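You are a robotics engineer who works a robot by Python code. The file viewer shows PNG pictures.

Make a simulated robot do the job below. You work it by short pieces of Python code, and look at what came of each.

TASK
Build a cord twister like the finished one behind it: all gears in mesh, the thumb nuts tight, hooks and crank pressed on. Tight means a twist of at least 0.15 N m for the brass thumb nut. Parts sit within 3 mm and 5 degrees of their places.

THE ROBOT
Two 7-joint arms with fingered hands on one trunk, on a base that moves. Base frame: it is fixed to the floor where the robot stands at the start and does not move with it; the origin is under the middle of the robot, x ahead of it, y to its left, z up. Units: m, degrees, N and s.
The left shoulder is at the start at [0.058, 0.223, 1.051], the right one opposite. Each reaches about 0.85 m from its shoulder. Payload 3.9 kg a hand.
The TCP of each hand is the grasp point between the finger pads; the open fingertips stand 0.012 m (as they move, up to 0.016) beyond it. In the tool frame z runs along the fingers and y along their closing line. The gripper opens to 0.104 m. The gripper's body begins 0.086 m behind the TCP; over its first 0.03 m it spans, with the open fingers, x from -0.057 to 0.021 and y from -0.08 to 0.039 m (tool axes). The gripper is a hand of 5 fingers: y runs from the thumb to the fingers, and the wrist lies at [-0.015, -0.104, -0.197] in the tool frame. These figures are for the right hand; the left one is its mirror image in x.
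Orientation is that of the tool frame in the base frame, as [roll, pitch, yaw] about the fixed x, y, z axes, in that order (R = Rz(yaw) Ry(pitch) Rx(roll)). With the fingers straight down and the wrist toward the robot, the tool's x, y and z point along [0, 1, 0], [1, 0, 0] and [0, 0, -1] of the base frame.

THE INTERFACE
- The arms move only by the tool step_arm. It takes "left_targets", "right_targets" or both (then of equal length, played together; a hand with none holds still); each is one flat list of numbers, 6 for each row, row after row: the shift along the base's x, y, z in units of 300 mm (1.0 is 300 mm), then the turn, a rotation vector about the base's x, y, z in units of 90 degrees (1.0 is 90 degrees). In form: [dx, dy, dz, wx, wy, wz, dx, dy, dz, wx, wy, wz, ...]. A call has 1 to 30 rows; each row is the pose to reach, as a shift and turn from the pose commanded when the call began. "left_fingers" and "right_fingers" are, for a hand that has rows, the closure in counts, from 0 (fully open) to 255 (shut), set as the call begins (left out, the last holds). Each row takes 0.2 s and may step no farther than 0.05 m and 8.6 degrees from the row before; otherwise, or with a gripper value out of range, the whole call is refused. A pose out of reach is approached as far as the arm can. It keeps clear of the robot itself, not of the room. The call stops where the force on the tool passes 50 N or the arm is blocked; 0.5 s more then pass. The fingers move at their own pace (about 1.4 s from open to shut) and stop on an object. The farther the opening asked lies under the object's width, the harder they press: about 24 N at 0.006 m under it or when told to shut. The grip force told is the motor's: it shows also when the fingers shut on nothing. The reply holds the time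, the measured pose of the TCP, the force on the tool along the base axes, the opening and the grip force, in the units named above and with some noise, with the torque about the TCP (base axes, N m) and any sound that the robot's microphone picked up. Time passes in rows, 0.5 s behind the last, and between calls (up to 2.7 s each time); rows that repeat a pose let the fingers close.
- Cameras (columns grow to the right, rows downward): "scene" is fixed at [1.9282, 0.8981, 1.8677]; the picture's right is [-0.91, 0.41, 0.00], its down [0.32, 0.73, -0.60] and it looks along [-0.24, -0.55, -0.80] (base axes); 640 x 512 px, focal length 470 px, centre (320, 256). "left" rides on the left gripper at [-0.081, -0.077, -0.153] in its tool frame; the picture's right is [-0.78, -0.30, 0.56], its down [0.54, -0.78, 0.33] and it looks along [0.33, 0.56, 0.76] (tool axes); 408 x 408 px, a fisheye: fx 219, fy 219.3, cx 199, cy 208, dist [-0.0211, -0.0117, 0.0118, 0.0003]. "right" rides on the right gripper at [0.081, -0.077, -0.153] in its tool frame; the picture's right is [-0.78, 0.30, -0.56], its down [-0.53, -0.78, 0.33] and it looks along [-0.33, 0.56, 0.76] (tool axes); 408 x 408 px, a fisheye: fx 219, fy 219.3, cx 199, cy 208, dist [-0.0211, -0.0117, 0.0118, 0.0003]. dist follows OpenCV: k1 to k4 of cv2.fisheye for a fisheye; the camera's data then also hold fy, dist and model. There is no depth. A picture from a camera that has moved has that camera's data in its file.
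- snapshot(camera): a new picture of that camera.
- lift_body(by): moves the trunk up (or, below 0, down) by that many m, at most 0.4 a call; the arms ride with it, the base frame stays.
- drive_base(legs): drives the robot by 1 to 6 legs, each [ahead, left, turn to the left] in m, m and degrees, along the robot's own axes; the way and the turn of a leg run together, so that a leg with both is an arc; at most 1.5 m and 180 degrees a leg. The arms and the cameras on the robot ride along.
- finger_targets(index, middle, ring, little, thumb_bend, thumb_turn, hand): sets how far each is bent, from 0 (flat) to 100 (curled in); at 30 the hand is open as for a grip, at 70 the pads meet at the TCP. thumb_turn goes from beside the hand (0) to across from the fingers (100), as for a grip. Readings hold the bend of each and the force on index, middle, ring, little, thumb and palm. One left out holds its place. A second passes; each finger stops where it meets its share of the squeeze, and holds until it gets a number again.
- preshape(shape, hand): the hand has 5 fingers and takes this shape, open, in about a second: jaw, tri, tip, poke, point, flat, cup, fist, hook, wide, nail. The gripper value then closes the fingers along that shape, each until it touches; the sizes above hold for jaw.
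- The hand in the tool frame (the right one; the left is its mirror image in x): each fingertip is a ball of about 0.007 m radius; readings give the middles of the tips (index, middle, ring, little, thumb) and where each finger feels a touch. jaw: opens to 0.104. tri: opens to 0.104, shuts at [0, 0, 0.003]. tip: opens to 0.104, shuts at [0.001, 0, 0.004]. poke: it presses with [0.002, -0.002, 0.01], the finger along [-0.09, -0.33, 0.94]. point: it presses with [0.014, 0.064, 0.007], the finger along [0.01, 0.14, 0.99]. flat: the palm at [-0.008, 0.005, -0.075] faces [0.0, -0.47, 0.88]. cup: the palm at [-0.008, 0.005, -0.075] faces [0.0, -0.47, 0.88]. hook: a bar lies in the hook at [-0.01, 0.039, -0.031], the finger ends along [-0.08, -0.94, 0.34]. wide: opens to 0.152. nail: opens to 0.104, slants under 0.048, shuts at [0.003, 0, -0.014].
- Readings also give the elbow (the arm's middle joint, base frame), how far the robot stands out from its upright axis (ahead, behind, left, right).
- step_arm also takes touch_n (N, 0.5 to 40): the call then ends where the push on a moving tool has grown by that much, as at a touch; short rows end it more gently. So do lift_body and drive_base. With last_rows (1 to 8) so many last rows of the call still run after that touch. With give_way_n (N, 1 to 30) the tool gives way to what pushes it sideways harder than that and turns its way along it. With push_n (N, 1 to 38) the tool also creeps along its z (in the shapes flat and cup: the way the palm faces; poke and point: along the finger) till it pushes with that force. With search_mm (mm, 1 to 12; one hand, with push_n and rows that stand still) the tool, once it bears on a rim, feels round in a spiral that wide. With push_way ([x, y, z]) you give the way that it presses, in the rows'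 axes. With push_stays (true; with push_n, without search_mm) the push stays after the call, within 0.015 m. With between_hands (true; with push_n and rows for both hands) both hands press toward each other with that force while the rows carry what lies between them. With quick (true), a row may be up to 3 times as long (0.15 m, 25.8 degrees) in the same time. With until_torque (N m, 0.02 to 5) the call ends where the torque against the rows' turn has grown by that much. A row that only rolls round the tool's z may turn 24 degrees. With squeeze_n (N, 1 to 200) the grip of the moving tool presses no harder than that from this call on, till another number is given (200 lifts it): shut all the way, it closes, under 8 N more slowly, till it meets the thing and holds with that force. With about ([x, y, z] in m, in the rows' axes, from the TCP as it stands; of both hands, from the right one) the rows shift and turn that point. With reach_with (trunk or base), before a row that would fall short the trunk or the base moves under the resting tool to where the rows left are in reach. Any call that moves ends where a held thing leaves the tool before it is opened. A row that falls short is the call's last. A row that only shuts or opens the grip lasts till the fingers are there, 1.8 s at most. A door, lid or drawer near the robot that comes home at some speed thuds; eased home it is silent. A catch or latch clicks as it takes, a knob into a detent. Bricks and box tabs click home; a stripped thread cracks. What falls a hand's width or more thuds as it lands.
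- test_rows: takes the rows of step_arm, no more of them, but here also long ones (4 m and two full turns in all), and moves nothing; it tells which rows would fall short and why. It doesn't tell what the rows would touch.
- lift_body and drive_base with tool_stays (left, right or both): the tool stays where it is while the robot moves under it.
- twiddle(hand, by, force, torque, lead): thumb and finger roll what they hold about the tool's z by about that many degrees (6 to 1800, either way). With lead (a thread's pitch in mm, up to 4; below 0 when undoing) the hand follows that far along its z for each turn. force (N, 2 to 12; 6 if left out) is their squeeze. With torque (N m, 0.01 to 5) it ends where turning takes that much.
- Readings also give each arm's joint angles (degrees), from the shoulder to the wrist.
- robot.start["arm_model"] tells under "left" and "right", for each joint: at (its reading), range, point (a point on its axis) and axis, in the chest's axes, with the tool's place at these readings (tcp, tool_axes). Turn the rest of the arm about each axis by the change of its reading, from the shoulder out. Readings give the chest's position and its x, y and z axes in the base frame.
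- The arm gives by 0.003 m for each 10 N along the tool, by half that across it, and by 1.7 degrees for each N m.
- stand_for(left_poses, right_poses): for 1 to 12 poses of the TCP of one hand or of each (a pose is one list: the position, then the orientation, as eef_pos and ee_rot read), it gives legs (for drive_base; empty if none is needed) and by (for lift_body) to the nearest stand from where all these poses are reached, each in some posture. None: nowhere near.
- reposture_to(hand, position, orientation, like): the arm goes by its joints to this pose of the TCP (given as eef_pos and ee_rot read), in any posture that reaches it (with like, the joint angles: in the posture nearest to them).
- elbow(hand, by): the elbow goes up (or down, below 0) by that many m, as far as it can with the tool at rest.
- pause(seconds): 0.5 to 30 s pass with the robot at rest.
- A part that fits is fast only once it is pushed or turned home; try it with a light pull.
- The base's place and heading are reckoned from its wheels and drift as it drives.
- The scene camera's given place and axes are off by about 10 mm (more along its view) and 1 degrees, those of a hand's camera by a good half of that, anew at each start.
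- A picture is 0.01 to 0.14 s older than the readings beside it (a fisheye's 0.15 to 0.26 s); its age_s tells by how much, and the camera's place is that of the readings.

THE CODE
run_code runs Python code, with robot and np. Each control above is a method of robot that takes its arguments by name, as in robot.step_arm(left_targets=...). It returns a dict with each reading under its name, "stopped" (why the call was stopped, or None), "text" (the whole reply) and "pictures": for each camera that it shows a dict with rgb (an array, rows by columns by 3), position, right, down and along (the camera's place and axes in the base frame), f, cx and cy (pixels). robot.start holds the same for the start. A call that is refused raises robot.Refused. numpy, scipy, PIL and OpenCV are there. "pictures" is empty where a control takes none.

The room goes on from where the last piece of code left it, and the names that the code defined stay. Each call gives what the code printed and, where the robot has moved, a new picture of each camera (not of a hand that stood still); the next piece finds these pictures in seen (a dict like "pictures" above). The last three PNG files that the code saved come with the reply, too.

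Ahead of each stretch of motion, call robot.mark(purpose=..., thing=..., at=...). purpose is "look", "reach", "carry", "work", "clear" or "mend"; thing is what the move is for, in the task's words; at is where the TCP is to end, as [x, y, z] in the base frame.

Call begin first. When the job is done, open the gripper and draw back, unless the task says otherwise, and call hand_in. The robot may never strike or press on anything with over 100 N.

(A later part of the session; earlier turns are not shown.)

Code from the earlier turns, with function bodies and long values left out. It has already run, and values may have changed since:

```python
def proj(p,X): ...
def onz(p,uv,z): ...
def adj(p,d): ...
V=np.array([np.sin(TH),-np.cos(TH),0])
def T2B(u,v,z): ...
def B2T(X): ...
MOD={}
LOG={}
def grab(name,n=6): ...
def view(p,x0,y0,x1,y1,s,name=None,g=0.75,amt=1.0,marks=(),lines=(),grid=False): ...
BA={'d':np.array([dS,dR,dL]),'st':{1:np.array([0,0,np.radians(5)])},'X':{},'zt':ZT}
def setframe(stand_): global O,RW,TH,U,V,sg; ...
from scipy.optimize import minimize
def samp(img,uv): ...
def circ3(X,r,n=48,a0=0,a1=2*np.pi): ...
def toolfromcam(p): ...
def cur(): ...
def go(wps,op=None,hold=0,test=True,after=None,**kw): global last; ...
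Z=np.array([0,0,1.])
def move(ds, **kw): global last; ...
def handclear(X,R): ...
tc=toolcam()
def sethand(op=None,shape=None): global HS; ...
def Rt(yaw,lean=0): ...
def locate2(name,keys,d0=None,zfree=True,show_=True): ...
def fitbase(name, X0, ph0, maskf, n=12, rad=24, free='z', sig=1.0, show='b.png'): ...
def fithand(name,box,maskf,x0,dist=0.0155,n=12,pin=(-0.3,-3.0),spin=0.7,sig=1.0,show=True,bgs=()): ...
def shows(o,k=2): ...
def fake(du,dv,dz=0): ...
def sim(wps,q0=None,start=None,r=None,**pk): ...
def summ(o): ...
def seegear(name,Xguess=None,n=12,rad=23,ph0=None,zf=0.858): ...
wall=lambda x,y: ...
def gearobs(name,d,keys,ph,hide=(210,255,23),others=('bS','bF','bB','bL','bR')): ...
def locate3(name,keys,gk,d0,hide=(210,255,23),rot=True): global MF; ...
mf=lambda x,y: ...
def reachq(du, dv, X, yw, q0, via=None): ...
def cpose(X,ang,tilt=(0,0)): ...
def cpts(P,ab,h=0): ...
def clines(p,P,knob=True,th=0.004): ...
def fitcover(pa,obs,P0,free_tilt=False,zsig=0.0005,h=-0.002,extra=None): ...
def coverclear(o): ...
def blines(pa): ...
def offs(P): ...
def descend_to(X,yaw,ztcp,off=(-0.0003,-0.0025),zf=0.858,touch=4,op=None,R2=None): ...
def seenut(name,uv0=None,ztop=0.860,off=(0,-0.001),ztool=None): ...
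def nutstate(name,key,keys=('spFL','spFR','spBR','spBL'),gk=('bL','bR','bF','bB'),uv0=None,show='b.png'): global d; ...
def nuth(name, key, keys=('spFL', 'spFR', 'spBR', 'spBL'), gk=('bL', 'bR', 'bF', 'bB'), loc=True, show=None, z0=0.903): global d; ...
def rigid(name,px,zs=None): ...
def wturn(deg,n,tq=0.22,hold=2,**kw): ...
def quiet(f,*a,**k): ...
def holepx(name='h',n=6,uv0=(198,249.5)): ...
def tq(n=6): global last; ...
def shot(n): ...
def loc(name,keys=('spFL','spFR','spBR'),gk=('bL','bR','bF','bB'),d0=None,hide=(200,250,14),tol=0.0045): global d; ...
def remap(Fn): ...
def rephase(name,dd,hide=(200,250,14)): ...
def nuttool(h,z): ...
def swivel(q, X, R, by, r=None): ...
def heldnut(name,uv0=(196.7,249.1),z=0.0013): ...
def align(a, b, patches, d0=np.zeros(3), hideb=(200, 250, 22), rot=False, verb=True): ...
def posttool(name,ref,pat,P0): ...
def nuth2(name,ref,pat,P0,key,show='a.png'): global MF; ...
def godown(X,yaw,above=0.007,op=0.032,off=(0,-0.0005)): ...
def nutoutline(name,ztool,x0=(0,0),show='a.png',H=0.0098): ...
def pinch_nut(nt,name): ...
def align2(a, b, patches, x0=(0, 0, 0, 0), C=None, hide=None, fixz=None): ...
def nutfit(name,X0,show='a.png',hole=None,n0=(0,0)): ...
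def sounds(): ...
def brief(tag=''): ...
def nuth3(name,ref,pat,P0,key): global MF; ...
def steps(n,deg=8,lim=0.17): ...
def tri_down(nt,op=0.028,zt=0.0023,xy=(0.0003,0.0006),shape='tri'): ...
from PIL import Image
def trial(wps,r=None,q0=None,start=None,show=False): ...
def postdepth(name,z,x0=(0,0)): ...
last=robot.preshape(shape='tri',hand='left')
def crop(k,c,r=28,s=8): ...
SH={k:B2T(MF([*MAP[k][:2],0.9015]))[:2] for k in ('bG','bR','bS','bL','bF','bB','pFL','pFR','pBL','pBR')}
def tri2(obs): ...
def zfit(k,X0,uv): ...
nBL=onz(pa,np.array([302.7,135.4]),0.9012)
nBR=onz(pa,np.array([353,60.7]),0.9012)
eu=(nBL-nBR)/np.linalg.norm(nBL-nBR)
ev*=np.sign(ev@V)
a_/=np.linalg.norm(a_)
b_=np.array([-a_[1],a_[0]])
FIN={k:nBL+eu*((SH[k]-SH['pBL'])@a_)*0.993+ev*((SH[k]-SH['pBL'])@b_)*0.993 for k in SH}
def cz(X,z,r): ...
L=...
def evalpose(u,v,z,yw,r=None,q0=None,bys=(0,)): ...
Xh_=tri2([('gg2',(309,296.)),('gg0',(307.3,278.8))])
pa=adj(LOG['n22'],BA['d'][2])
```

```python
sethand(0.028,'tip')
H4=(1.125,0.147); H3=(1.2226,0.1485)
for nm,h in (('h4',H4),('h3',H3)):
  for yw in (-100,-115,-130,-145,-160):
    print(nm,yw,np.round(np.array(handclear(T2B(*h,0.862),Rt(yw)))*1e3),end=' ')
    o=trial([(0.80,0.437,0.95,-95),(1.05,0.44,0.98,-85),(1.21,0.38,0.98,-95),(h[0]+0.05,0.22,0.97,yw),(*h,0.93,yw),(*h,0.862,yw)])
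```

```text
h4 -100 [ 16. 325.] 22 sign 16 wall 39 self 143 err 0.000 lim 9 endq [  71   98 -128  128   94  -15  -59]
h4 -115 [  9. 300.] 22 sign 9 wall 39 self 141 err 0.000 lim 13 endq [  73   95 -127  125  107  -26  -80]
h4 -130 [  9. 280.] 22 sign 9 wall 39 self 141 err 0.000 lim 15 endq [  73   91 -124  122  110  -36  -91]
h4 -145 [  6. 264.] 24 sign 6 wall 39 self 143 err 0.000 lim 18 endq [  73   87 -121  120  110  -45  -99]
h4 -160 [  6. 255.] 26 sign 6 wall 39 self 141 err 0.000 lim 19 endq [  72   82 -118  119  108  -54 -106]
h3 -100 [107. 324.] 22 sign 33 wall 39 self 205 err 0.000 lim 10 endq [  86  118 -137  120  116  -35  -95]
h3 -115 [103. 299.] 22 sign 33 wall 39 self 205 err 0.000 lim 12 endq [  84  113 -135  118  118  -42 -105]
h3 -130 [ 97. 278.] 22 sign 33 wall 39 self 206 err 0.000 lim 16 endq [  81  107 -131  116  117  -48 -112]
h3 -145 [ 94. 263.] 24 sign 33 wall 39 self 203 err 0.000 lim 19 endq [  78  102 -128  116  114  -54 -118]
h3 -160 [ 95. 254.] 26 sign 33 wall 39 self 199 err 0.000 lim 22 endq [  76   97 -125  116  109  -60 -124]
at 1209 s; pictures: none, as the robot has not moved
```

```python
for nm,h in (('h4',H4),('h3',H3)):
  for yw in (-45,-60,-75,-90):
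    print(nm,yw,np.round(np.array(handclear(T2B(*h,0.862),Rt(yw)))*1e3),end=' ')
    o=trial([(0.80,0.437,0.95,-95),(1.05,0.44,0.98,-85),(1.21,0.38,0.98,-85),(h[0]+0.05,0.22,0.97,yw),(*h,0.93,yw),(*h,0.862,yw)])
WP=[(0.80,0.437,0.96,-97),(1.05,0.445,0.98,-85),(1.215,0.39,0.98,-80),(1.235,0.22,0.975,-80),(*H3,0.935,-80)]
o=trial(WP,show=True)
```

```text
h4 -45 [ 11. 353.] 23 sign 11 wall 39 self 65 err 0.237 lim 0 endq [ 105  126 -147  143    2  -36   46]
h4 -60 [  7. 349.] 22 sign 7 wall 39 self 92 err 0.181 lim 0 endq [ 101  119 -147  139   16  -26   29]
h4 -75 [  9. 348.] 22 sign 9 wall 39 self 122 err 0.080 lim 0 endq [  93  108 -147  134   30  -16   14]
h4 -90 [ 16. 343.] 22 sign 16 wall 39 self 145 err 0.000 lim 7 endq [  75  100 -134  130   67  -11  -27]
h3 -45 [109. 352.] 23 sign 33 wall 39 self 145 err 0.006 lim 0 endq [  96  141 -147  132   49  -20   -6]
h3 -60 [104. 348.] 22 sign 33 wall 39 self 172 err 0.000 lim 4 endq [  83  126 -143  128   74   -8  -31]
h3 -75 [102. 346.] 22 sign 33 wall 39 self 202 err 0.000 lim 6 endq [  86  126 -141  125  106  -20  -73]
h3 -90 [104. 342.] 22 sign 33 wall 39 self 205 err 0.000 lim 8 endq [  88  123 -139  122  113  -31  -87]
20 sign 36 wall 38 self 201 err 0.000 lim 11 endq [  79  133 -122  133  110  -34  -73]
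    [0.792 0.431 0.922] -102 [  78   34 -100   54  126  -49  -64] [1.12 0.29 1.22] [42. 38.] 268 0.0
    [0.807 0.436 0.952] -97 [  83   39 -102   62  124  -46  -55] [1.15 0.3  1.24] [36. 41.] 280 0.0
    [0.839 0.438 0.963] -95 [  84   45 -103   68  123  -45  -52] [1.18 0.3  1.25] [38. 43.] 292 0.0
    [0.878 0.439 0.966] -93 [  85   51 -104   74  122  -44  -51] [1.22 0.29 1.26] [40. 45.] 304 0.0
    [0.916 0.441 0.969] -91 [  86   57 -105   78  121  -44  -51] [1.25 0.28 1.26] [41. 47.] 316 0.0
    [0.955 0.442 0.972] -90 [  86   63 -105   81  121  -44  -52] [1.28 0.27 1.26] [43. 49.] 326 0.0
    [0.994 0.443 0.976] -88 [  87   69 -105   84  121  -45  -54] [1.31 0.26 1.27] [45. 51.] 335 0.0
    [1.033 0.444 0.978] -86 [  87   74 -105   86  122  -46  -56] [1.34 0.24 1.27] [50. 53.] 341 0.0
    [1.07  0.438 0.98 ] -84 [  87   80 -105   88  122  -47  -58] [1.36 0.22 1.27] [64. 58.] 342 0.0
    [1.107 0.426 0.98 ] -83 [  87   86 -105   90  123  -48  -60] [1.38 0.2  1.27] [86. 70.] 342 0.0
    [1.144 0.414 0.98 ] -82 [  87   91 -105   92  124  -49  -63] [1.41 0.17 1.27] [115.  82.] 344 0.0
    [1.181 0.401 0.98 ] -81 [  86   97 -105   93  125  -51  -67] [1.42 0.15 1.27] [125.  94.] 351 0.0
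    [1.209 0.382 0.98 ] -80 [  86  102 -105   96  125  -51  -69] [1.44 0.12 1.28] [129. 114.] 350 0.0
    [1.22  0.348 0.979] -80 [  85  108 -106  102  124  -50  -68] [1.45 0.09 1.28] [121. 147.] 332 0.0
    [1.224 0.31  0.978] -80 [  84  114 -106  110  121  -48  -68] [1.46 0.06 1.29] [111. 186.] 309 0.0
    [1.229 0.271 0.976] -80 [  83  120 -107  117  120  -47  -68] [1.47 0.02 1.29] [108. 224.] 289 0.0
    [1.232 0.233 0.974] -80 [  81  126 -109  123  118  -45  -69] [ 1.47 -0.01  1.3 ] [107. 262.] 270 0.0
    [1.231 0.197 0.962] -80 [  80  130 -113  127  116  -41  -71] [ 1.47 -0.03  1.3 ] [108. 298.] 241 0.0
    [1.225 0.164 0.943] -80 [  79  132 -119  131  112  -36  -72] [ 1.47 -0.05  1.31] [109. 332.] 213 0.0
    [1.223 0.149 0.935] -80 [  79  133 -122  133  110  -34  -73] [ 1.47 -0.05  1.31] [110. 347.] 201 0.0
at 1209 s; pictures: none, as the robot has not moved
```

```python
sethand(0.034,'tri'); t,R=cur()
robot.mark(purpose='clear',thing='brass thumb nut',at=[float(x) for x in t+Z*0.03])
quiet(move,[np.r_[0,0,0,0,0,1],np.r_[0,0,0.0005,0,0,2],np.r_[0,0,0.003,0,0,3],np.r_[Z*0.012,0,0,4],np.r_[Z*0.028,0,0,5]],op=0.034); brief('up')
grab('r1',6)
F=np.abs(last['left_wrist_force']).max()
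if F<3 and last['stopped'] is None:
    WP=[(0.83,0.44,0.965,-97),(1.05,0.445,0.98,-90),(1.205,0.385,0.98,-92),(1.228,0.22,0.975,-100),(*H3,0.935,-100)]
    o=trial(WP)
    robot.mark(purpose='reach',thing='hook',at=[float(x) for x in T2B(*H3,0.862)])
    go([(T2B(*w[:3]),Rt(w[3])) for w in WP]); sounds()
    last=robot.preshape(shape='tip',hand='left'); sethand(0.104,'tip'); brief('tip')
    grab('k0',10); Image.fromarray(crop('k0',(237,255),34,14)).save('a.png')
```

```text
up t 1210.6 None tcp [0.7875 0.4298 0.9316] yaw -100.3 M [0.0, 0.0, 0.02] Ftool [ 0.1 -0.6  0.7]  ff [0.0, 0.0, 0.0] idx [-8.  25.6  2.7] mid [ 9.  24.8  4.3] th [ -0.4 -25.5   2.8] 
19 sign 38 wall 39 self 198 err 0.000 lim 15 endq [  76  126 -118  129  117  -44  -90]
t 1215.6 stopped None | tcp [1.223  0.1494 0.9362] yaw -99.4 tilt 0.14 elbow [ 1.474 -0.019  1.304] q [79.1, 126.9, -118.8, 128.9, 115.4, -45.3, -87.4] clear sign 105 wall 323 chest z 1.2777
   F(u,v,z) [-0.5 -0.3  1.1] M [0.04, -0.03, -0.02] open 0.0362 grip 0.0 ff [0.0, 0.0, 0.0, 0.0, 0.0, 0.0] bend [57.0, 57.0, 95.0, 97.0, 56.0, 100.0]
    ["left joints allow a turn about the tool's z of: [160.0, -40.0]"]
   cam tcp [1.2218 0.1495 0.9351] yaw -99.4 z axis [-0.0003  0.0008 -1.    ]
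tip t 1216.5 None tcp [1.2231 0.149  0.9363] yaw -99.4 M [0.0, -0.01, 0.04] Ftool [-0.6 -0.  -0.6]  ff [0.1, 0.0, 0.0] idx [-2.1 57.5  3.1] mid [  8.8  -3.6 -43.3] th [ -0.7 -59.3   1.9]
at 1217 s; pictures: scene, left, a.png
```

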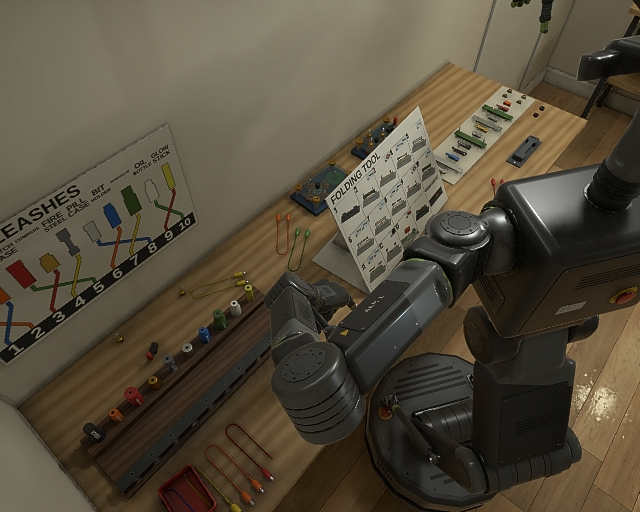

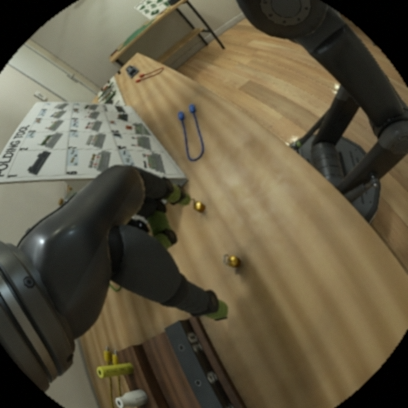

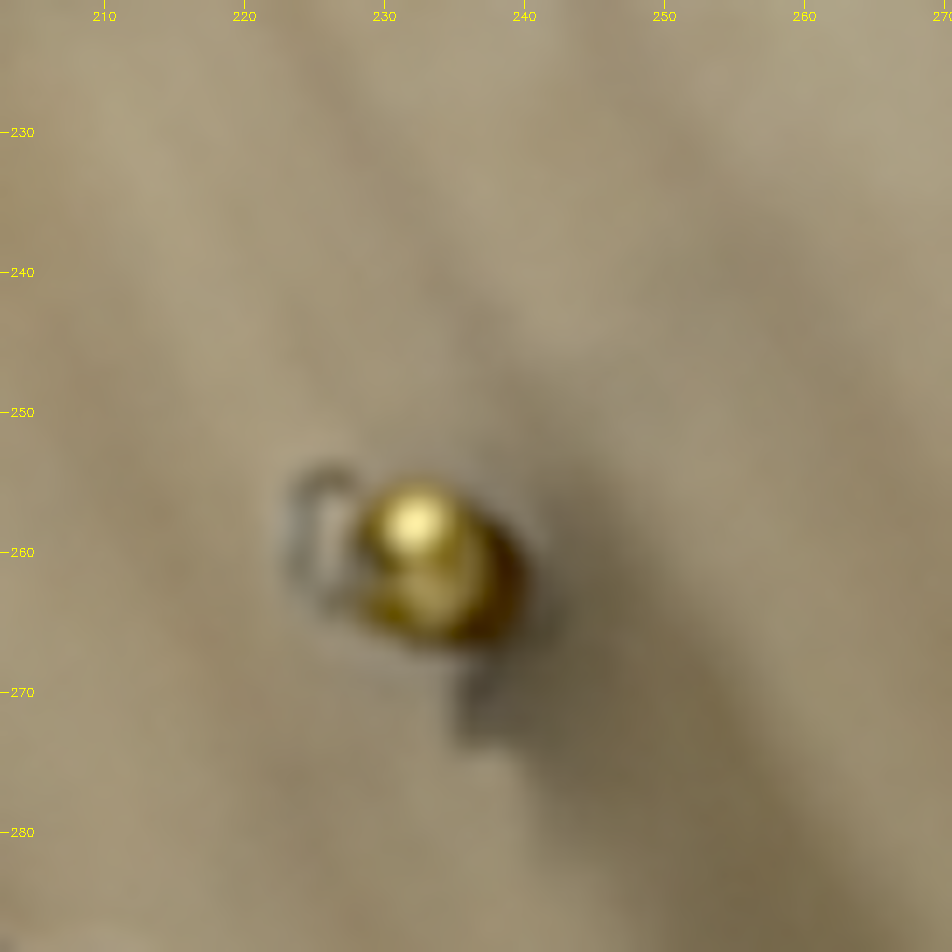

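```python
from scipy.spatial import ConvexHull
PROF=[(0.0003,0.006),(0.0095,0.0062),(0.011,0.0057),(0.0125,0.0043)]
def capsil(cam,B,up,dr=0,n=60,prof=None):
    e1=np.cross(up,[0,1,0.]); e1/=np.linalg.norm(e1); e2=np.cross(up,e1); a=np.linspace(0,2*np.pi,72,endpoint=False); D=np.cos(a)[:,None]*e1+np.sin(a)[:,None]*e2
    P=np.concatenate([B+up*z+(r+dr)*D for z,r in (prof or PROF)]); uv=proj(cam,P); h=uv[ConvexHull(uv).vertices]; h=np.r_[h,h[:1]]
    c=proj(cam,B+up*0.006); ang=np.arctan2(*(h[:-1]-c).T[::-1]); o=np.argsort(ang); rad=np.linalg.norm(h[:-1]-c,axis=1)
    # dense resampling by angle
    s=np.r_[0,np.cumsum(np.linalg.norm(np.diff(h,axis=0),axis=1))]; ss=np.linspace(0,s[-1],400,endpoint=False); hd=np.c_[np.interp(ss,s,h[:,0]),np.interp(ss,s,h[:,1])]
    ang=np.arctan2(*(hd-c).T[::-1]); o=np.argsort(ang); aa=np.linspace(-np.pi,np.pi,n,endpoint=False); rr=np.interp(aa,ang[o],np.linalg.norm(hd-c,axis=1)[o],period=2*np.pi)
    return c+rr[:,None]*np.c_[np.cos(aa),np.sin(aa)]
def capfit(name,zb,x0=(0,0),show='a.png',up=None,rng=3,mask=9.5,verb=True):
    # zb: distance of the cap's bottom below the TCP along the vertical; returns the bottom centre in the tool frame
    q=LOG[name]; img=q['rgbf']; Y=(img[...,0]+img[...,1]-2*img[...,2])/(img.sum(2)+20); Y=np.repeat(Y[...,None],3,2)
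    upw=q['R'].T@Z; up=upw if up is None else up
    B=lambda x:np.array([x[0]*1e-3,x[1]*1e-3,(-zb-upw[0]*x[0]*1e-3-upw[1]*x[1]*1e-3)/upw[2]])
    cs=[proj(tc,q['tips'][i]) for i in (0,4)]
    def sc(x,m=None):
        a=capsil(tc,B(x),up,-0.0006); b=capsil(tc,B(x),up,0.0006)
        if m is None: m=np.all([np.linalg.norm((a+b)/2-c_,axis=1)>mask for c_ in cs],0)
        return np.mean((samp(Y,a)-samp(Y,b))[m,0])
    G=[np.array(x0,float)+[i,j] for i in np.arange(-rng,rng+.1,1) for j in np.arange(-rng,rng+.1,1)]; xb=max(G,key=sc)
    p0=capsil(tc,B(xb),up); m=np.all([np.linalg.norm(p0-c_,axis=1)>mask for c_ in cs],0)
    s=minimize(lambda x:-sc(x,m),xb,method='Nelder-Mead',options=dict(xatol=0.02,fatol=1e-5,initial_simplex=xb+np.array([[0,0],[.5,0],[0,.5]])))
    X=B(s.x)
    if verb: print(name,'cap bottom in tool',np.round(X*1e3,1),'score %.3f'%-s.fun,'n',m.sum())
    if show:
        c=np.round(proj(tc,X+up*0.008)).astype(int); view(q,c[0]-30,c[1]-30,c[0]+30,c[1]+30,15,show,g=0.6,amt=1.3,grid=True,marks=list(capsil(tc,X,up)[m][::2]))
    return X
q=LOG['k0']; t,R=toolfromcam(q); zb=(t[2]+q['tcp'][2])/2-0.85
Xb=capfit('k0',zb,(0,0),rng=4); print(B2T(t+R@Xb))
x4=nuttool([198.5,206],zb-0.008); X4=capfit('k0',zb,x4[:2]*1e3,show='b.png',rng=3); print(B2T(t+R@X4))
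pa=adj(q,BA['d'][2]); print('sign corner',B2T(onz(pa,np.array([187.5,180.]),0.851)))
view(q,140,140,230,230,10,'c.png',grid=True)
```

```text
k0 cap bottom in tool [ 2.1  1.3 85.7] score 0.109 n 60
[1.2204 0.1509 0.8494]
k0 cap bottom in tool [19.1 95.  85.8] score 0.096 n 60
[1.1252 0.1523 0.8492]
sign corner [1.0682 0.1468 0.851 ]
at 1217 s; pictures: a.png, b.png, c.png
```

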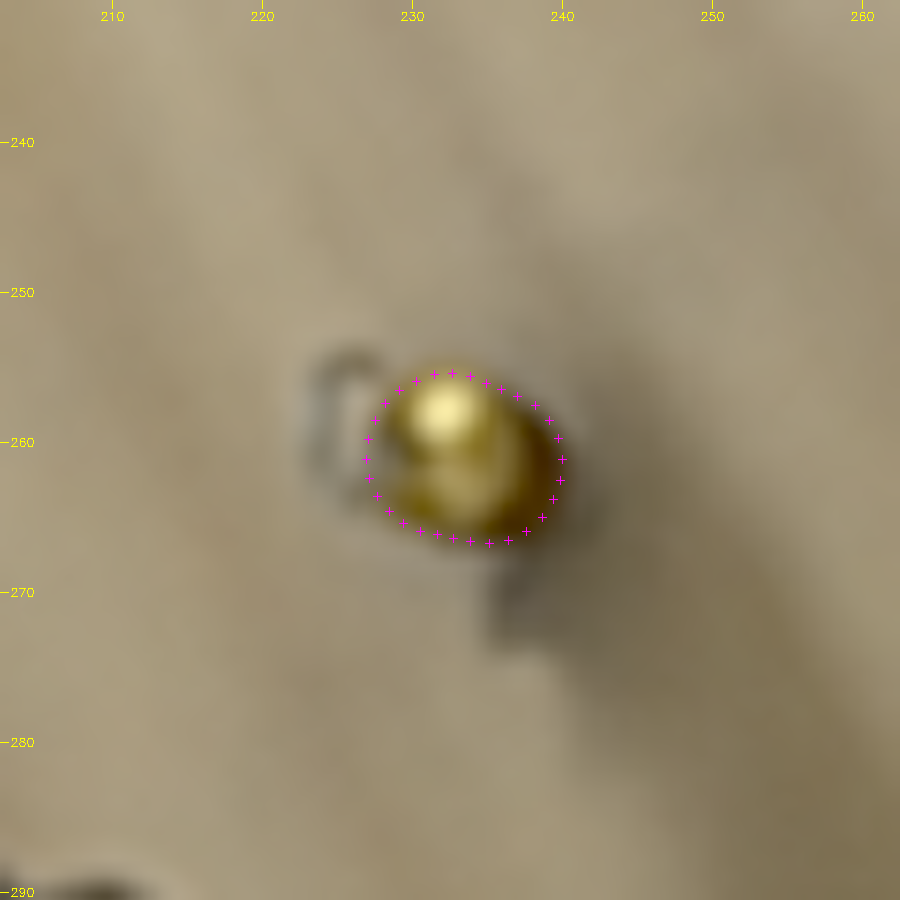

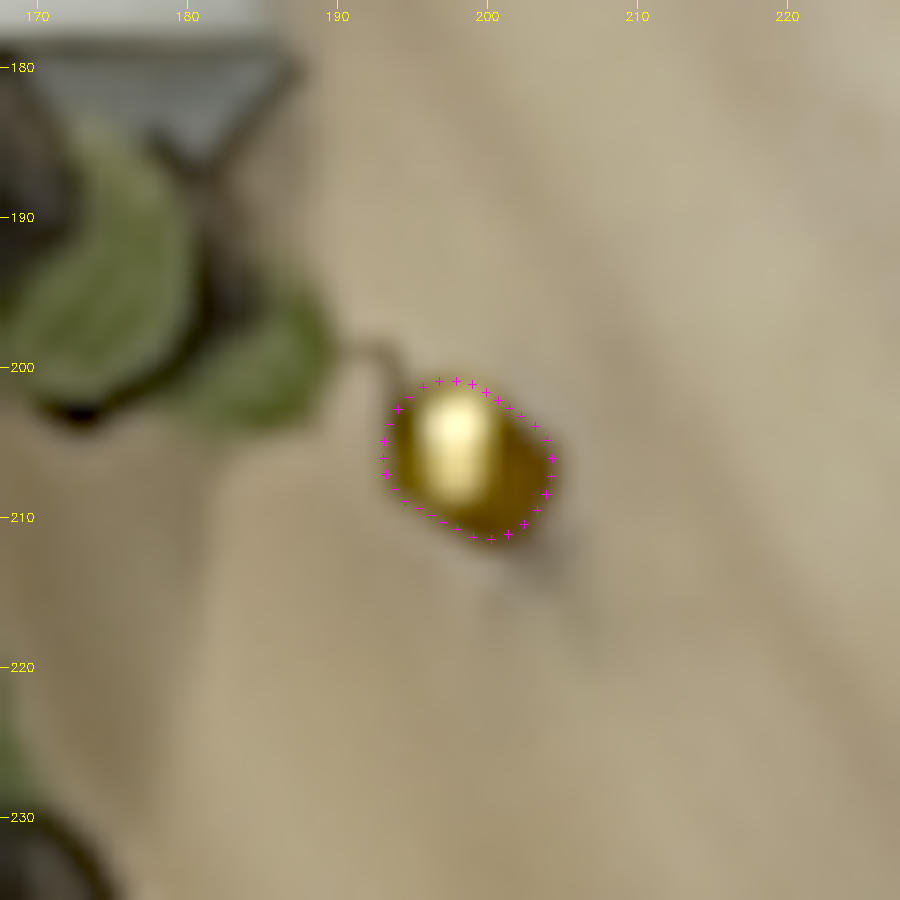

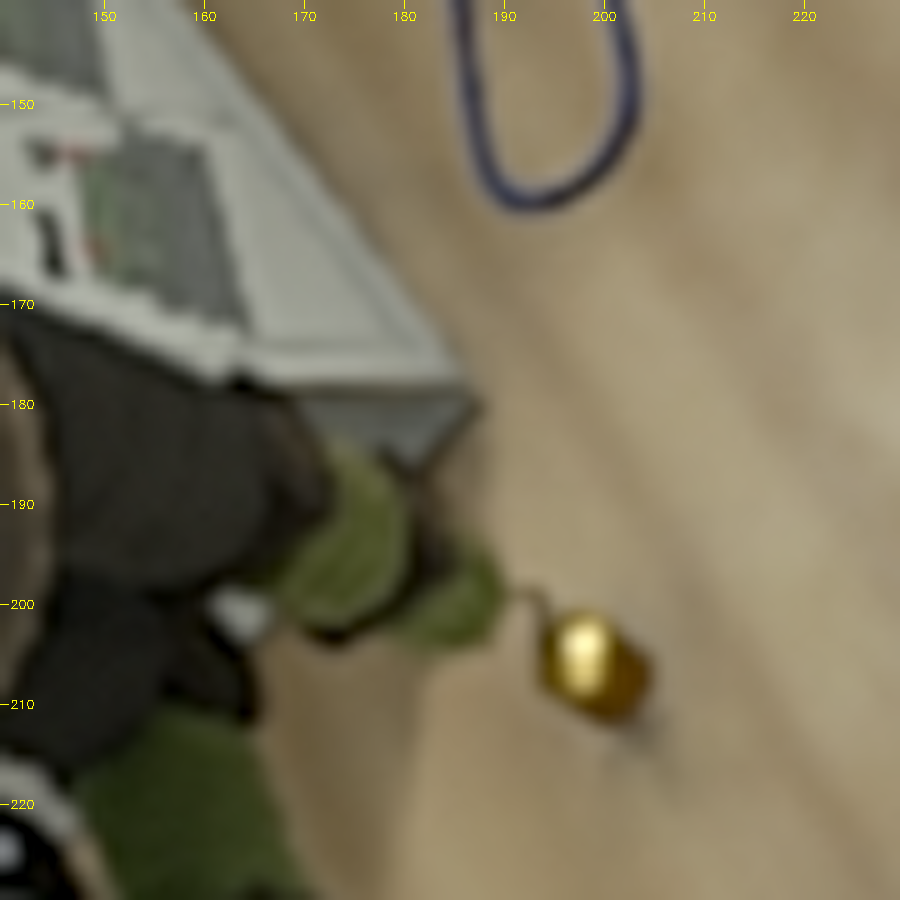

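```python
H4=tuple(B2T(t+R@X4)[:2])
Xw=t+R@Xb; Xw[2]=t[2]-zb
godown(Xw,-100,above=0.018,op=0.026,off=(0,-0.0007)); brief('low')
grab('k1',8); q=LOG['k1']; t,R=toolfromcam(q); zb=(t[2]+2*q['tcp'][2])/3-0.85; Xb=capfit('k1',zb,(0,0),rng=3)
```

```text
[ -1.5  -2.4 -67.7] [-0.   0.  -0.6]
sign 75 wall 321 self 198 err 0.000 lim 12 endq [  85  118 -135  121  116  -35  -93]
t 1218.4 stopped None | tcp [1.2192 0.1513 0.8686] yaw -100.3 tilt 0.22 elbow [1.47  0.028 1.275] q [84.9, 118.3, -134.5, 121.2, 115.1, -35.7, -93.2] clear sign 74 wall 321 chest z 1.2782
   F(u,v,z) [-0.5  0.   0.9] M [-0.01, 0.02, -0.01] open 0.0256 grip 0.0 ff [0.0, 0.0, 0.1, 0.0, 0.0, 0.1] bend [61.0, 93.0, 95.0, 96.0, 60.0, 100.0]
    ["left joints allow a turn about the tool's z of: [200.0, -110.0]"]
   cam tcp [1.2211 0.1519 0.8686] dz read -67.7
low t 1218.4 None tcp [1.2192 0.1513 0.8686] yaw -100.3 M [-0.01, 0.02, -0.01] Ftool [ 0.1  0.5 -0.9]  ff [0.0, 0.0, 0.0] idx [-1.4 17.6  3.4] mid [  8.5  -4.  -47.5] th [  0.7 -20.1   2.9] 
k1 cap bottom in tool [-1.8 -0.1 18.6] score 0.127 n 60
at 1218 s; pictures: scene, left, a.png
```

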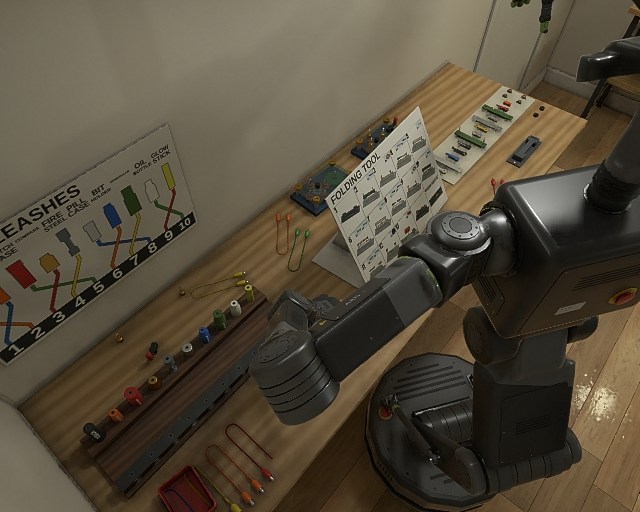

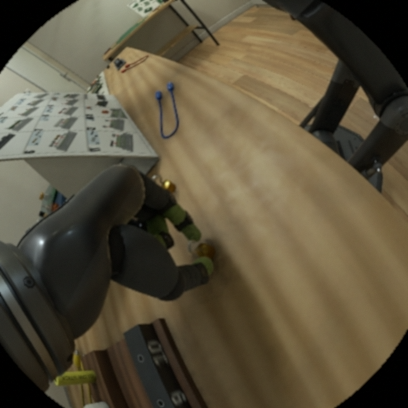

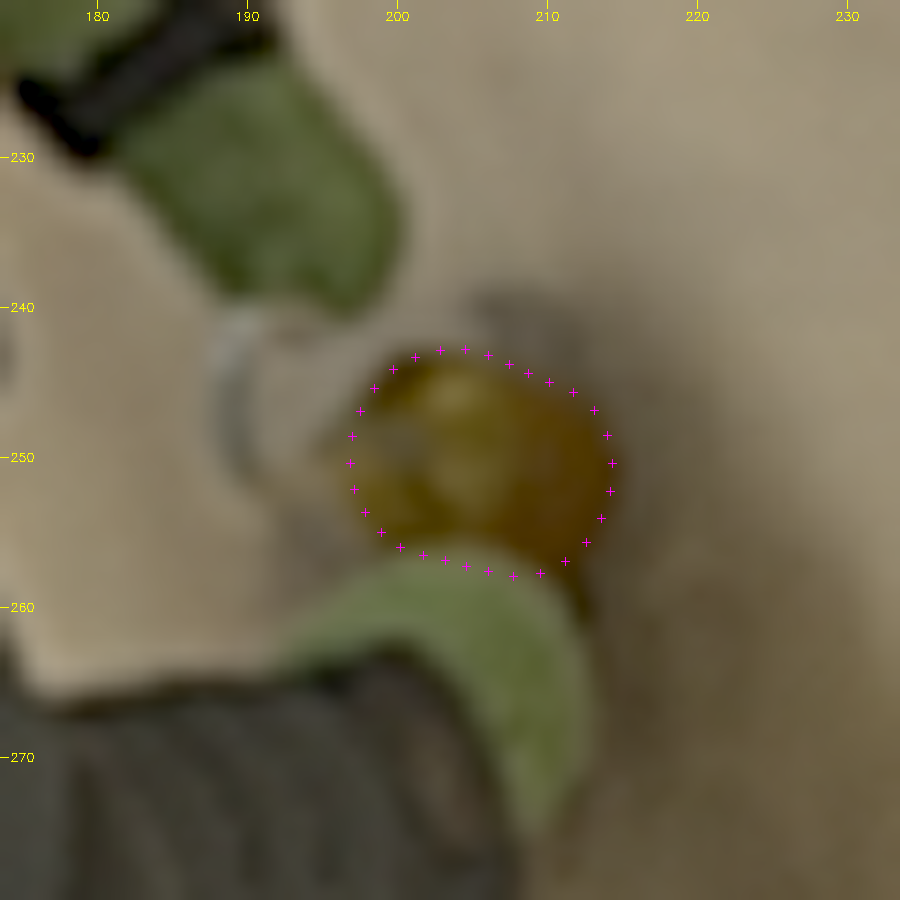

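```python
t,R=cur(); lat=R@np.array([Xb[0]+0.0001,Xb[1]+0.0007,0]); lat[2]=0; dz=zb-0.0135
quiet(move,[lat*0.7-Z*dz*0.45,lat-Z*dz*0.85,lat-Z*dz,lat-Z*dz,lat-Z*dz],push_n=1.2); brief('down')
grab('k2',8); Xb=capfit('k2',0.0117,(0,0),rng=3)
```

```text
down t 1219.8 None tcp [1.2178 0.1496 0.8622] yaw -100.3 M [0.02, 0.0, -0.03] Ftool [-0.7 -0.  -1.1] [-0.2 -0.5 -0.9] ff [0.8, 0.1, 1.6] idx [-1.5 20.1  4.1] mid [  8.5  -4.  -47.5] th [ -0.6 -21.5   2.8]  [[-0.0039, 0.021, 0.0121], -, -, -, [-0.003, -0.0256, 0.0117]]
k2 cap bottom in tool [ 0.7 -1.  11.7] score 0.083 n 60
at 1220 s; pictures: scene, left, a.png
```

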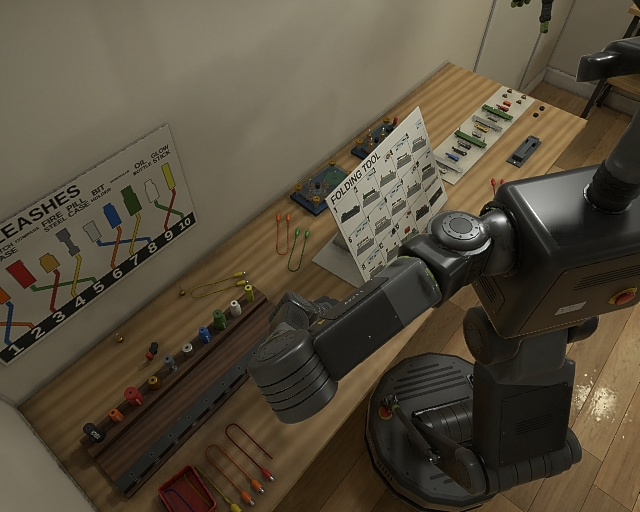

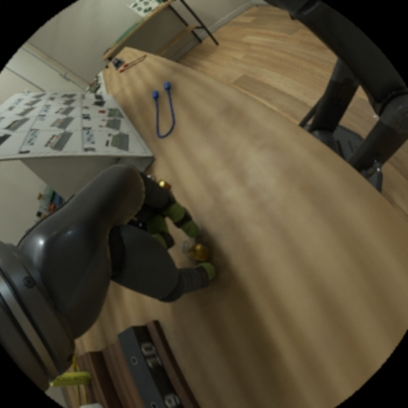

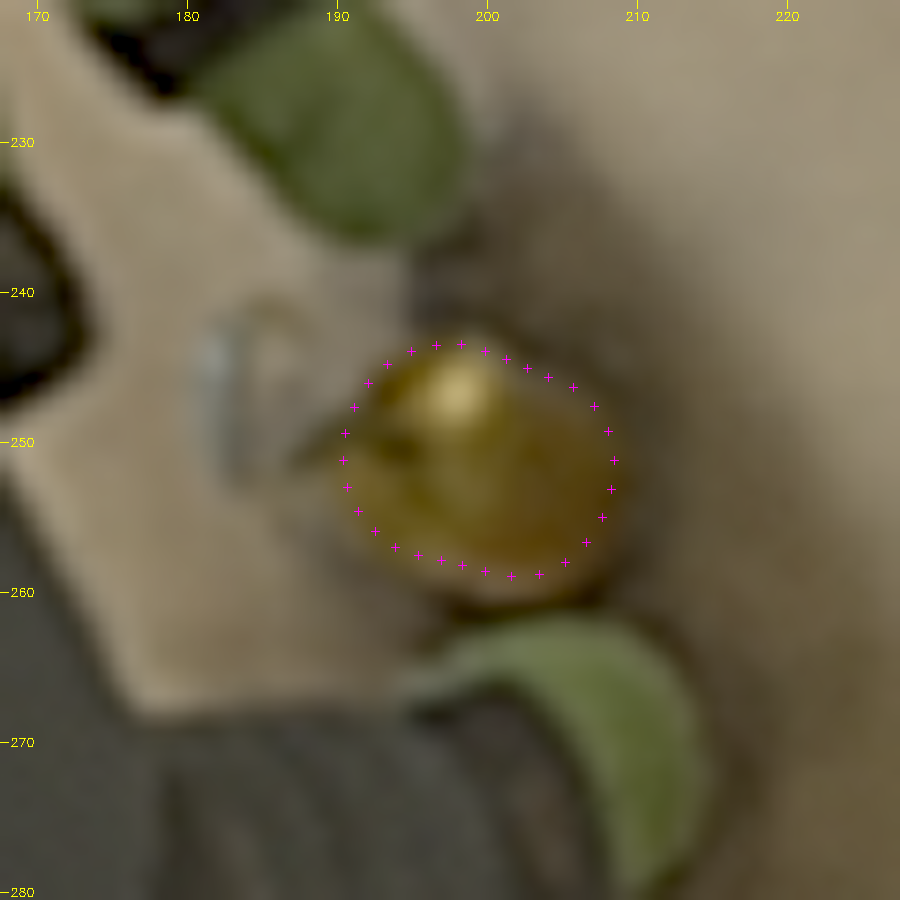

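```python
t,R=cur(); lat=R@np.array([0.0006,0,0]); lat[2]=0
quiet(move,[lat+Z*0.0002]*6,left_fingers=255,squeeze_n=5); brief('pinch'); print(last['left_opening'],last['left_grasp_force']); sethand(0.012,'tip')
grab('k3',8); Xb=capfit('k3',0.012,(0,-1),rng=2)
```

```text
pinch t 1221.5 None tcp [1.2181 0.1505 0.8629] yaw -100.3 M [0.03, 0.04, 0.0] Ftool [ 0.6  0.  -0.7] [-0.1  0.1 -1.3] ff [6.3, 0.0, 4.8] idx [-1.2 10.6  3.5] mid [  9.   -2.4 -54.3] th [ -0.2 -11.7   2.6]  [[-0.0007, 0.0079, 0.0055], -, -, -, [0.001, -0.0063, 0.0032]]
0.0065 4.7
k3 cap bottom in tool [-0.4  0.4 12. ] score 0.112 n 25
at 1221 s; pictures: scene, left, a.png
```

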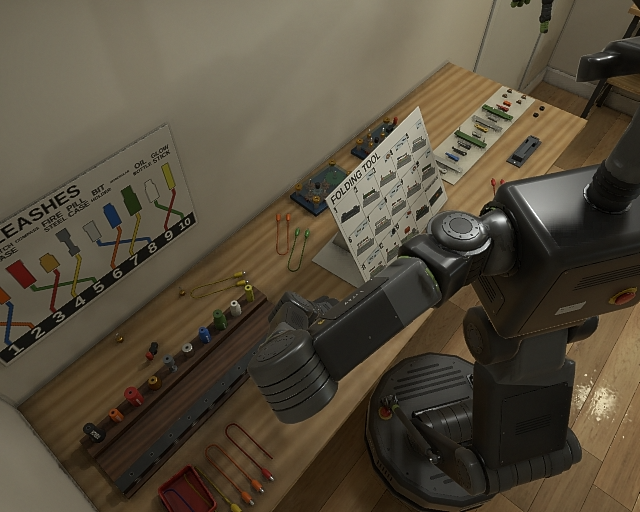

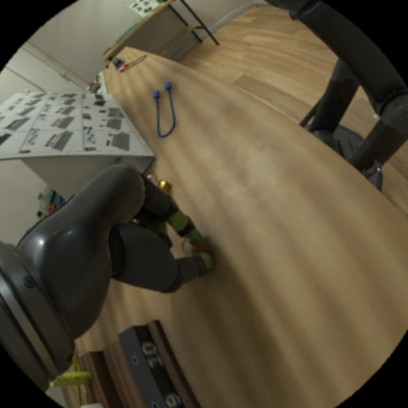

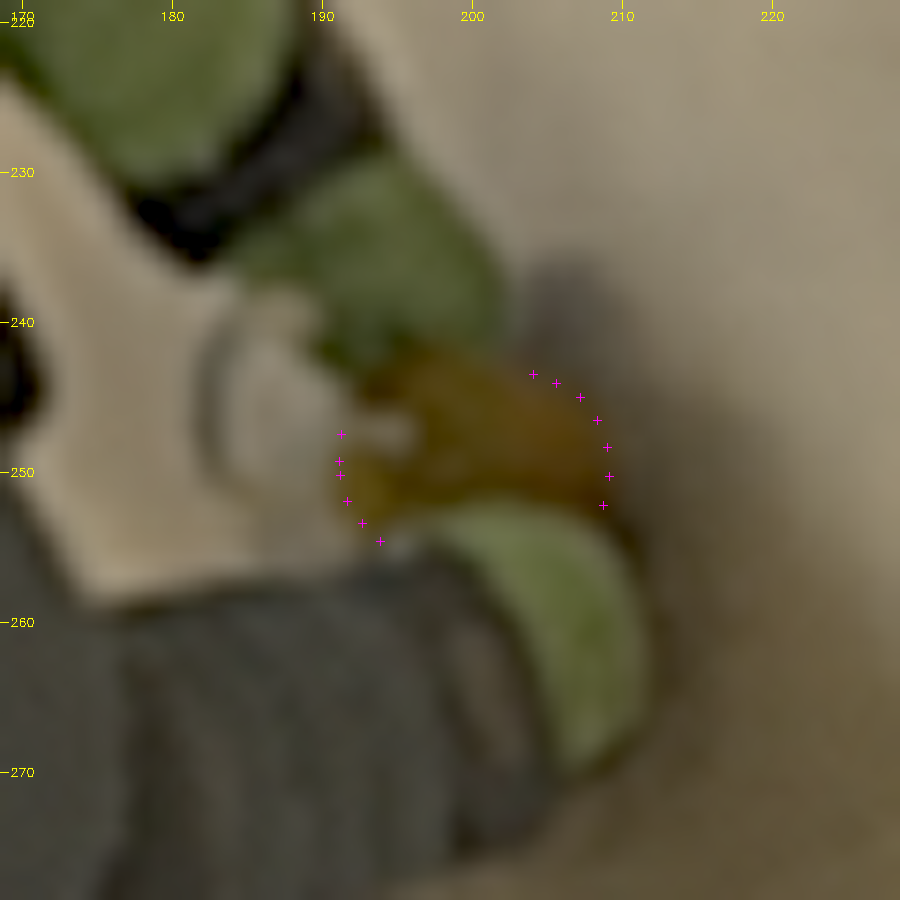

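```python
robot.mark(purpose='carry',thing='hook',at=[float(x) for x in T2B(*SH['bR'],0.9045)])
quiet(move,[Z*z for z in (0.004,0.012,0.024,0.04,0.06)]); brief('lift'); print(last['left_opening'])
grab('k4',8); Xb=capfit('k4',0.012,(0,0),rng=2)
WP=[(1.228,0.22,0.975,-100),(1.205,0.385,0.98,-88),(1.05,0.462,0.98,-65),(0.88,0.473,0.975,-42),(*SH['bR'],0.942,-40)]
o=trial(WP,show=True); o=trial(WP+[(*SH['bR'],0.9045,-40)])
```

```text
lift t 1222.9 None tcp [1.2183 0.1501 0.9222] yaw -100.3 M [-0.01, 0.02, 0.0] Ftool [0.6 0.1 0.3]  ff [5.1, 0.1, 4.9] idx [-1.  11.   4.2] mid [  8.   -3.5 -56.5] th [ -0.2 -11.7   2.6]  [[-0.0008, 0.0053, 0.0042], -, -, -, [-0.0002, -0.006, 0.003]]
0.0059
k4 cap bottom in tool [-0.4 -0.1 12. ] score 0.143 n 25
17 sign 26 wall 29 self 210 err 0.000 lim 18 endq [  85   47 -107   82   60  -40   50]
    [1.221 0.167 0.934] -100 [  80  124 -118  126  117  -46  -87] [ 1.48 -0.    1.3 ] [110. 306.] 210 0.0
    [1.225 0.199 0.958] -100 [  81  122 -111  122  120  -52  -86] [1.47 0.01 1.3 ] [108. 274.] 235 0.0
    [1.225 0.233 0.973] -99 [  82  119 -107  118  122  -56  -84] [1.47 0.03 1.29] [106. 240.] 263 0.0
    [1.221 0.272 0.977] -96 [  83  114 -106  112  124  -56  -81] [1.47 0.06 1.29] [102. 207.] 293 0.0
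    [1.215 0.312 0.978] -93 [  84  108 -105  105  125  -56  -79] [1.46 0.08 1.28] [104. 172.] 326 0.0
    [1.21  0.351 0.979] -90 [  85  103 -105   98  127  -56  -77] [1.44 0.11 1.28] [113. 138.] 349 0.0
    [1.195 0.384 0.98 ] -87 [  85   98 -104   93  127  -55  -74] [1.43 0.14 1.28] [120. 111.] 358 0.0
    [1.164 0.405 0.98 ] -82 [  85   94 -104   93  124  -50  -65] [1.42 0.16 1.27] [119.  90.] 347 0.0
    [1.128 0.423 0.98 ] -77 [  85   89 -104   93  120  -45  -54] [1.4  0.18 1.27] [91. 72.] 337 0.0
    [1.092 0.441 0.98 ] -71 [  86   84 -104   92  114  -41  -42] [1.38 0.2  1.27] [57. 54.] 333 0.0
    [1.056 0.457 0.98 ] -66 [  87   79 -105   91  106  -38  -28] [1.36 0.22 1.27] [40. 39.] 334 0.0
    [1.017 0.464 0.979] -61 [  88   74 -106   91   96  -36  -11] [1.34 0.24 1.27] [40. 32.] 334 0.0
    [0.977 0.467 0.978] -55 [  89   68 -108   92   85  -35    7] [1.31 0.26 1.27] [36. 30.] 328 0.0
    [0.937 0.469 0.977] -50 [  89   62 -108   91   75  -36   24] [1.28 0.27 1.27] [34. 29.] 318 0.0
    [0.898 0.472 0.974] -44 [  89   55 -108   88   67  -39   38] [1.24 0.28 1.27] [31. 29.] 308 0.0
    [0.867 0.472 0.957] -41 [  86   49 -107   84   62  -40   47] [1.21 0.29 1.26] [26. 30.] 300 0.0
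    [0.857 0.471 0.942] -40 [  85   47 -107   82   60  -40   50] [1.2  0.29 1.25] [26. 31.] 297 0.0
18 sign 26 wall 29 self 210 err 0.000 lim 18 endq [  80   45 -108   79   56  -36   52]
at 1223 s; pictures: scene, left, a.png
```

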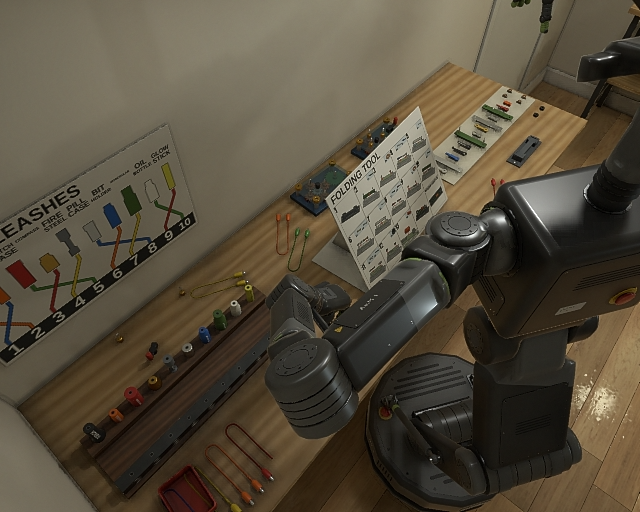

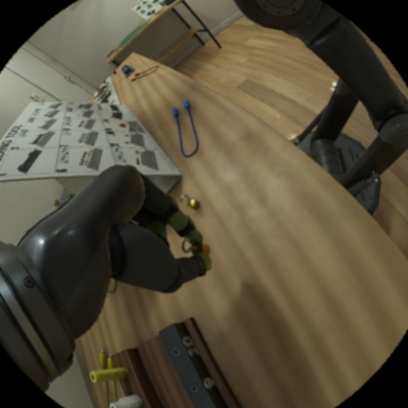

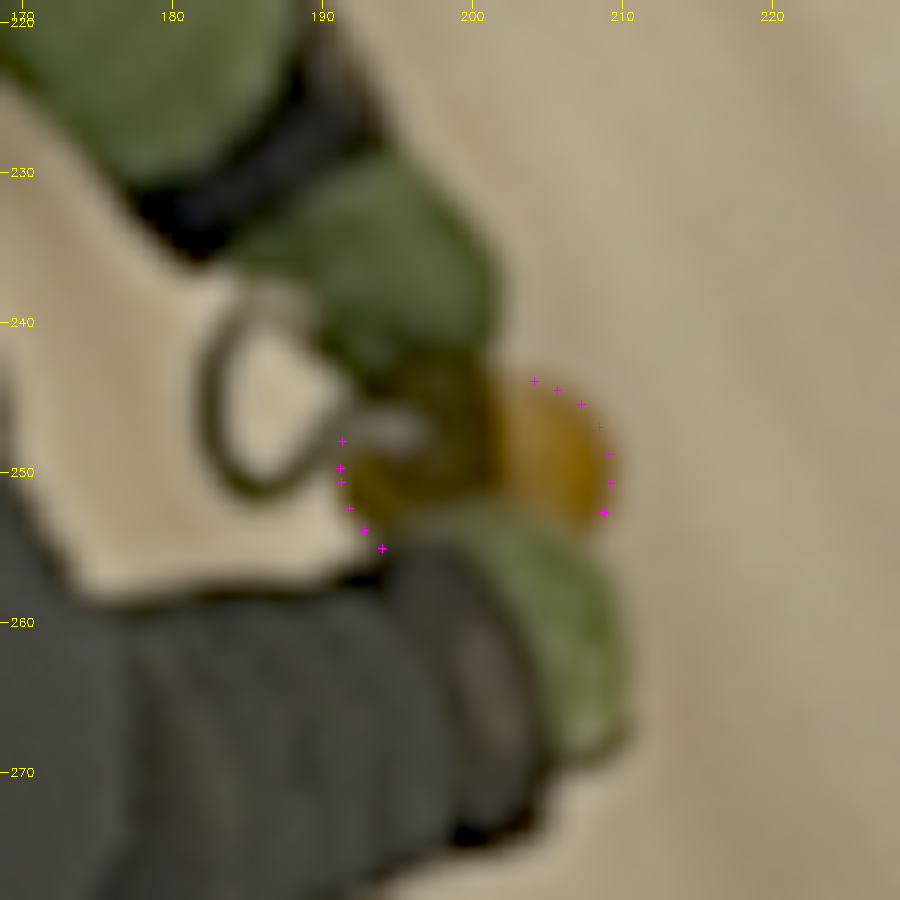

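```python
for z in (0.012,0.002,-0.002,-0.0125,-0.015,-0.0215): print(z,proj(tc,np.array([-0.0004,-0.0001,z])).round(1))
go([(T2B(*w[:3]),Rt(w[3])) for w in WP],hold=1); sounds()
grab('k5',10); view(LOG['k5'],160,200,290,330,8,'b.png',g=0.6,amt=1.3,grid=True); Xb=capfit('k5',0.012,(0,0),rng=2)
```

```text
0.012 [203.7 251. ]
0.002 [197.4 248.9]
-0.002 [194.7 248. ]
-0.0125 [187.2 245.4]
-0.015 [185.3 244.7]
-0.0215 [180.2 243. ]
t 1227.6 stopped None | tcp [0.8566 0.4713 0.9434] yaw -40.3 tilt 0.50 elbow [1.201 0.294 1.252] q [84.9, 48.0, -107.2, 83.9, 58.8, -39.7, 50.3] clear sign 26 wall 31 chest z 1.2769
   F(u,v,z) [0.2 0.8 0.3] M [0.02, -0.01, 0.02] open 0.0058 grip 5.2 ff [4.8, 0.0, 0.1, 0.0, 4.8, 0.0] bend [65.0, 100.0, 100.0, 100.0, 68.0, 100.0]
    ["left joints allow a turn about the tool's z of: [10.0, -120.0]", 'left_touch: [[0.0006, 0.0062, 0.0036], -, -, -, [0.0007, -0.0058, 0.0029]]']
   cam tcp [0.8569 0.4702 0.9428] yaw -40.3 z axis [-0.0021 -0.0063 -1.    ]
k5 cap bottom in tool [-0.  -0.6 12. ] score 0.188 n 25
at 1228 s; pictures: scene, left, b.png, a.png
```

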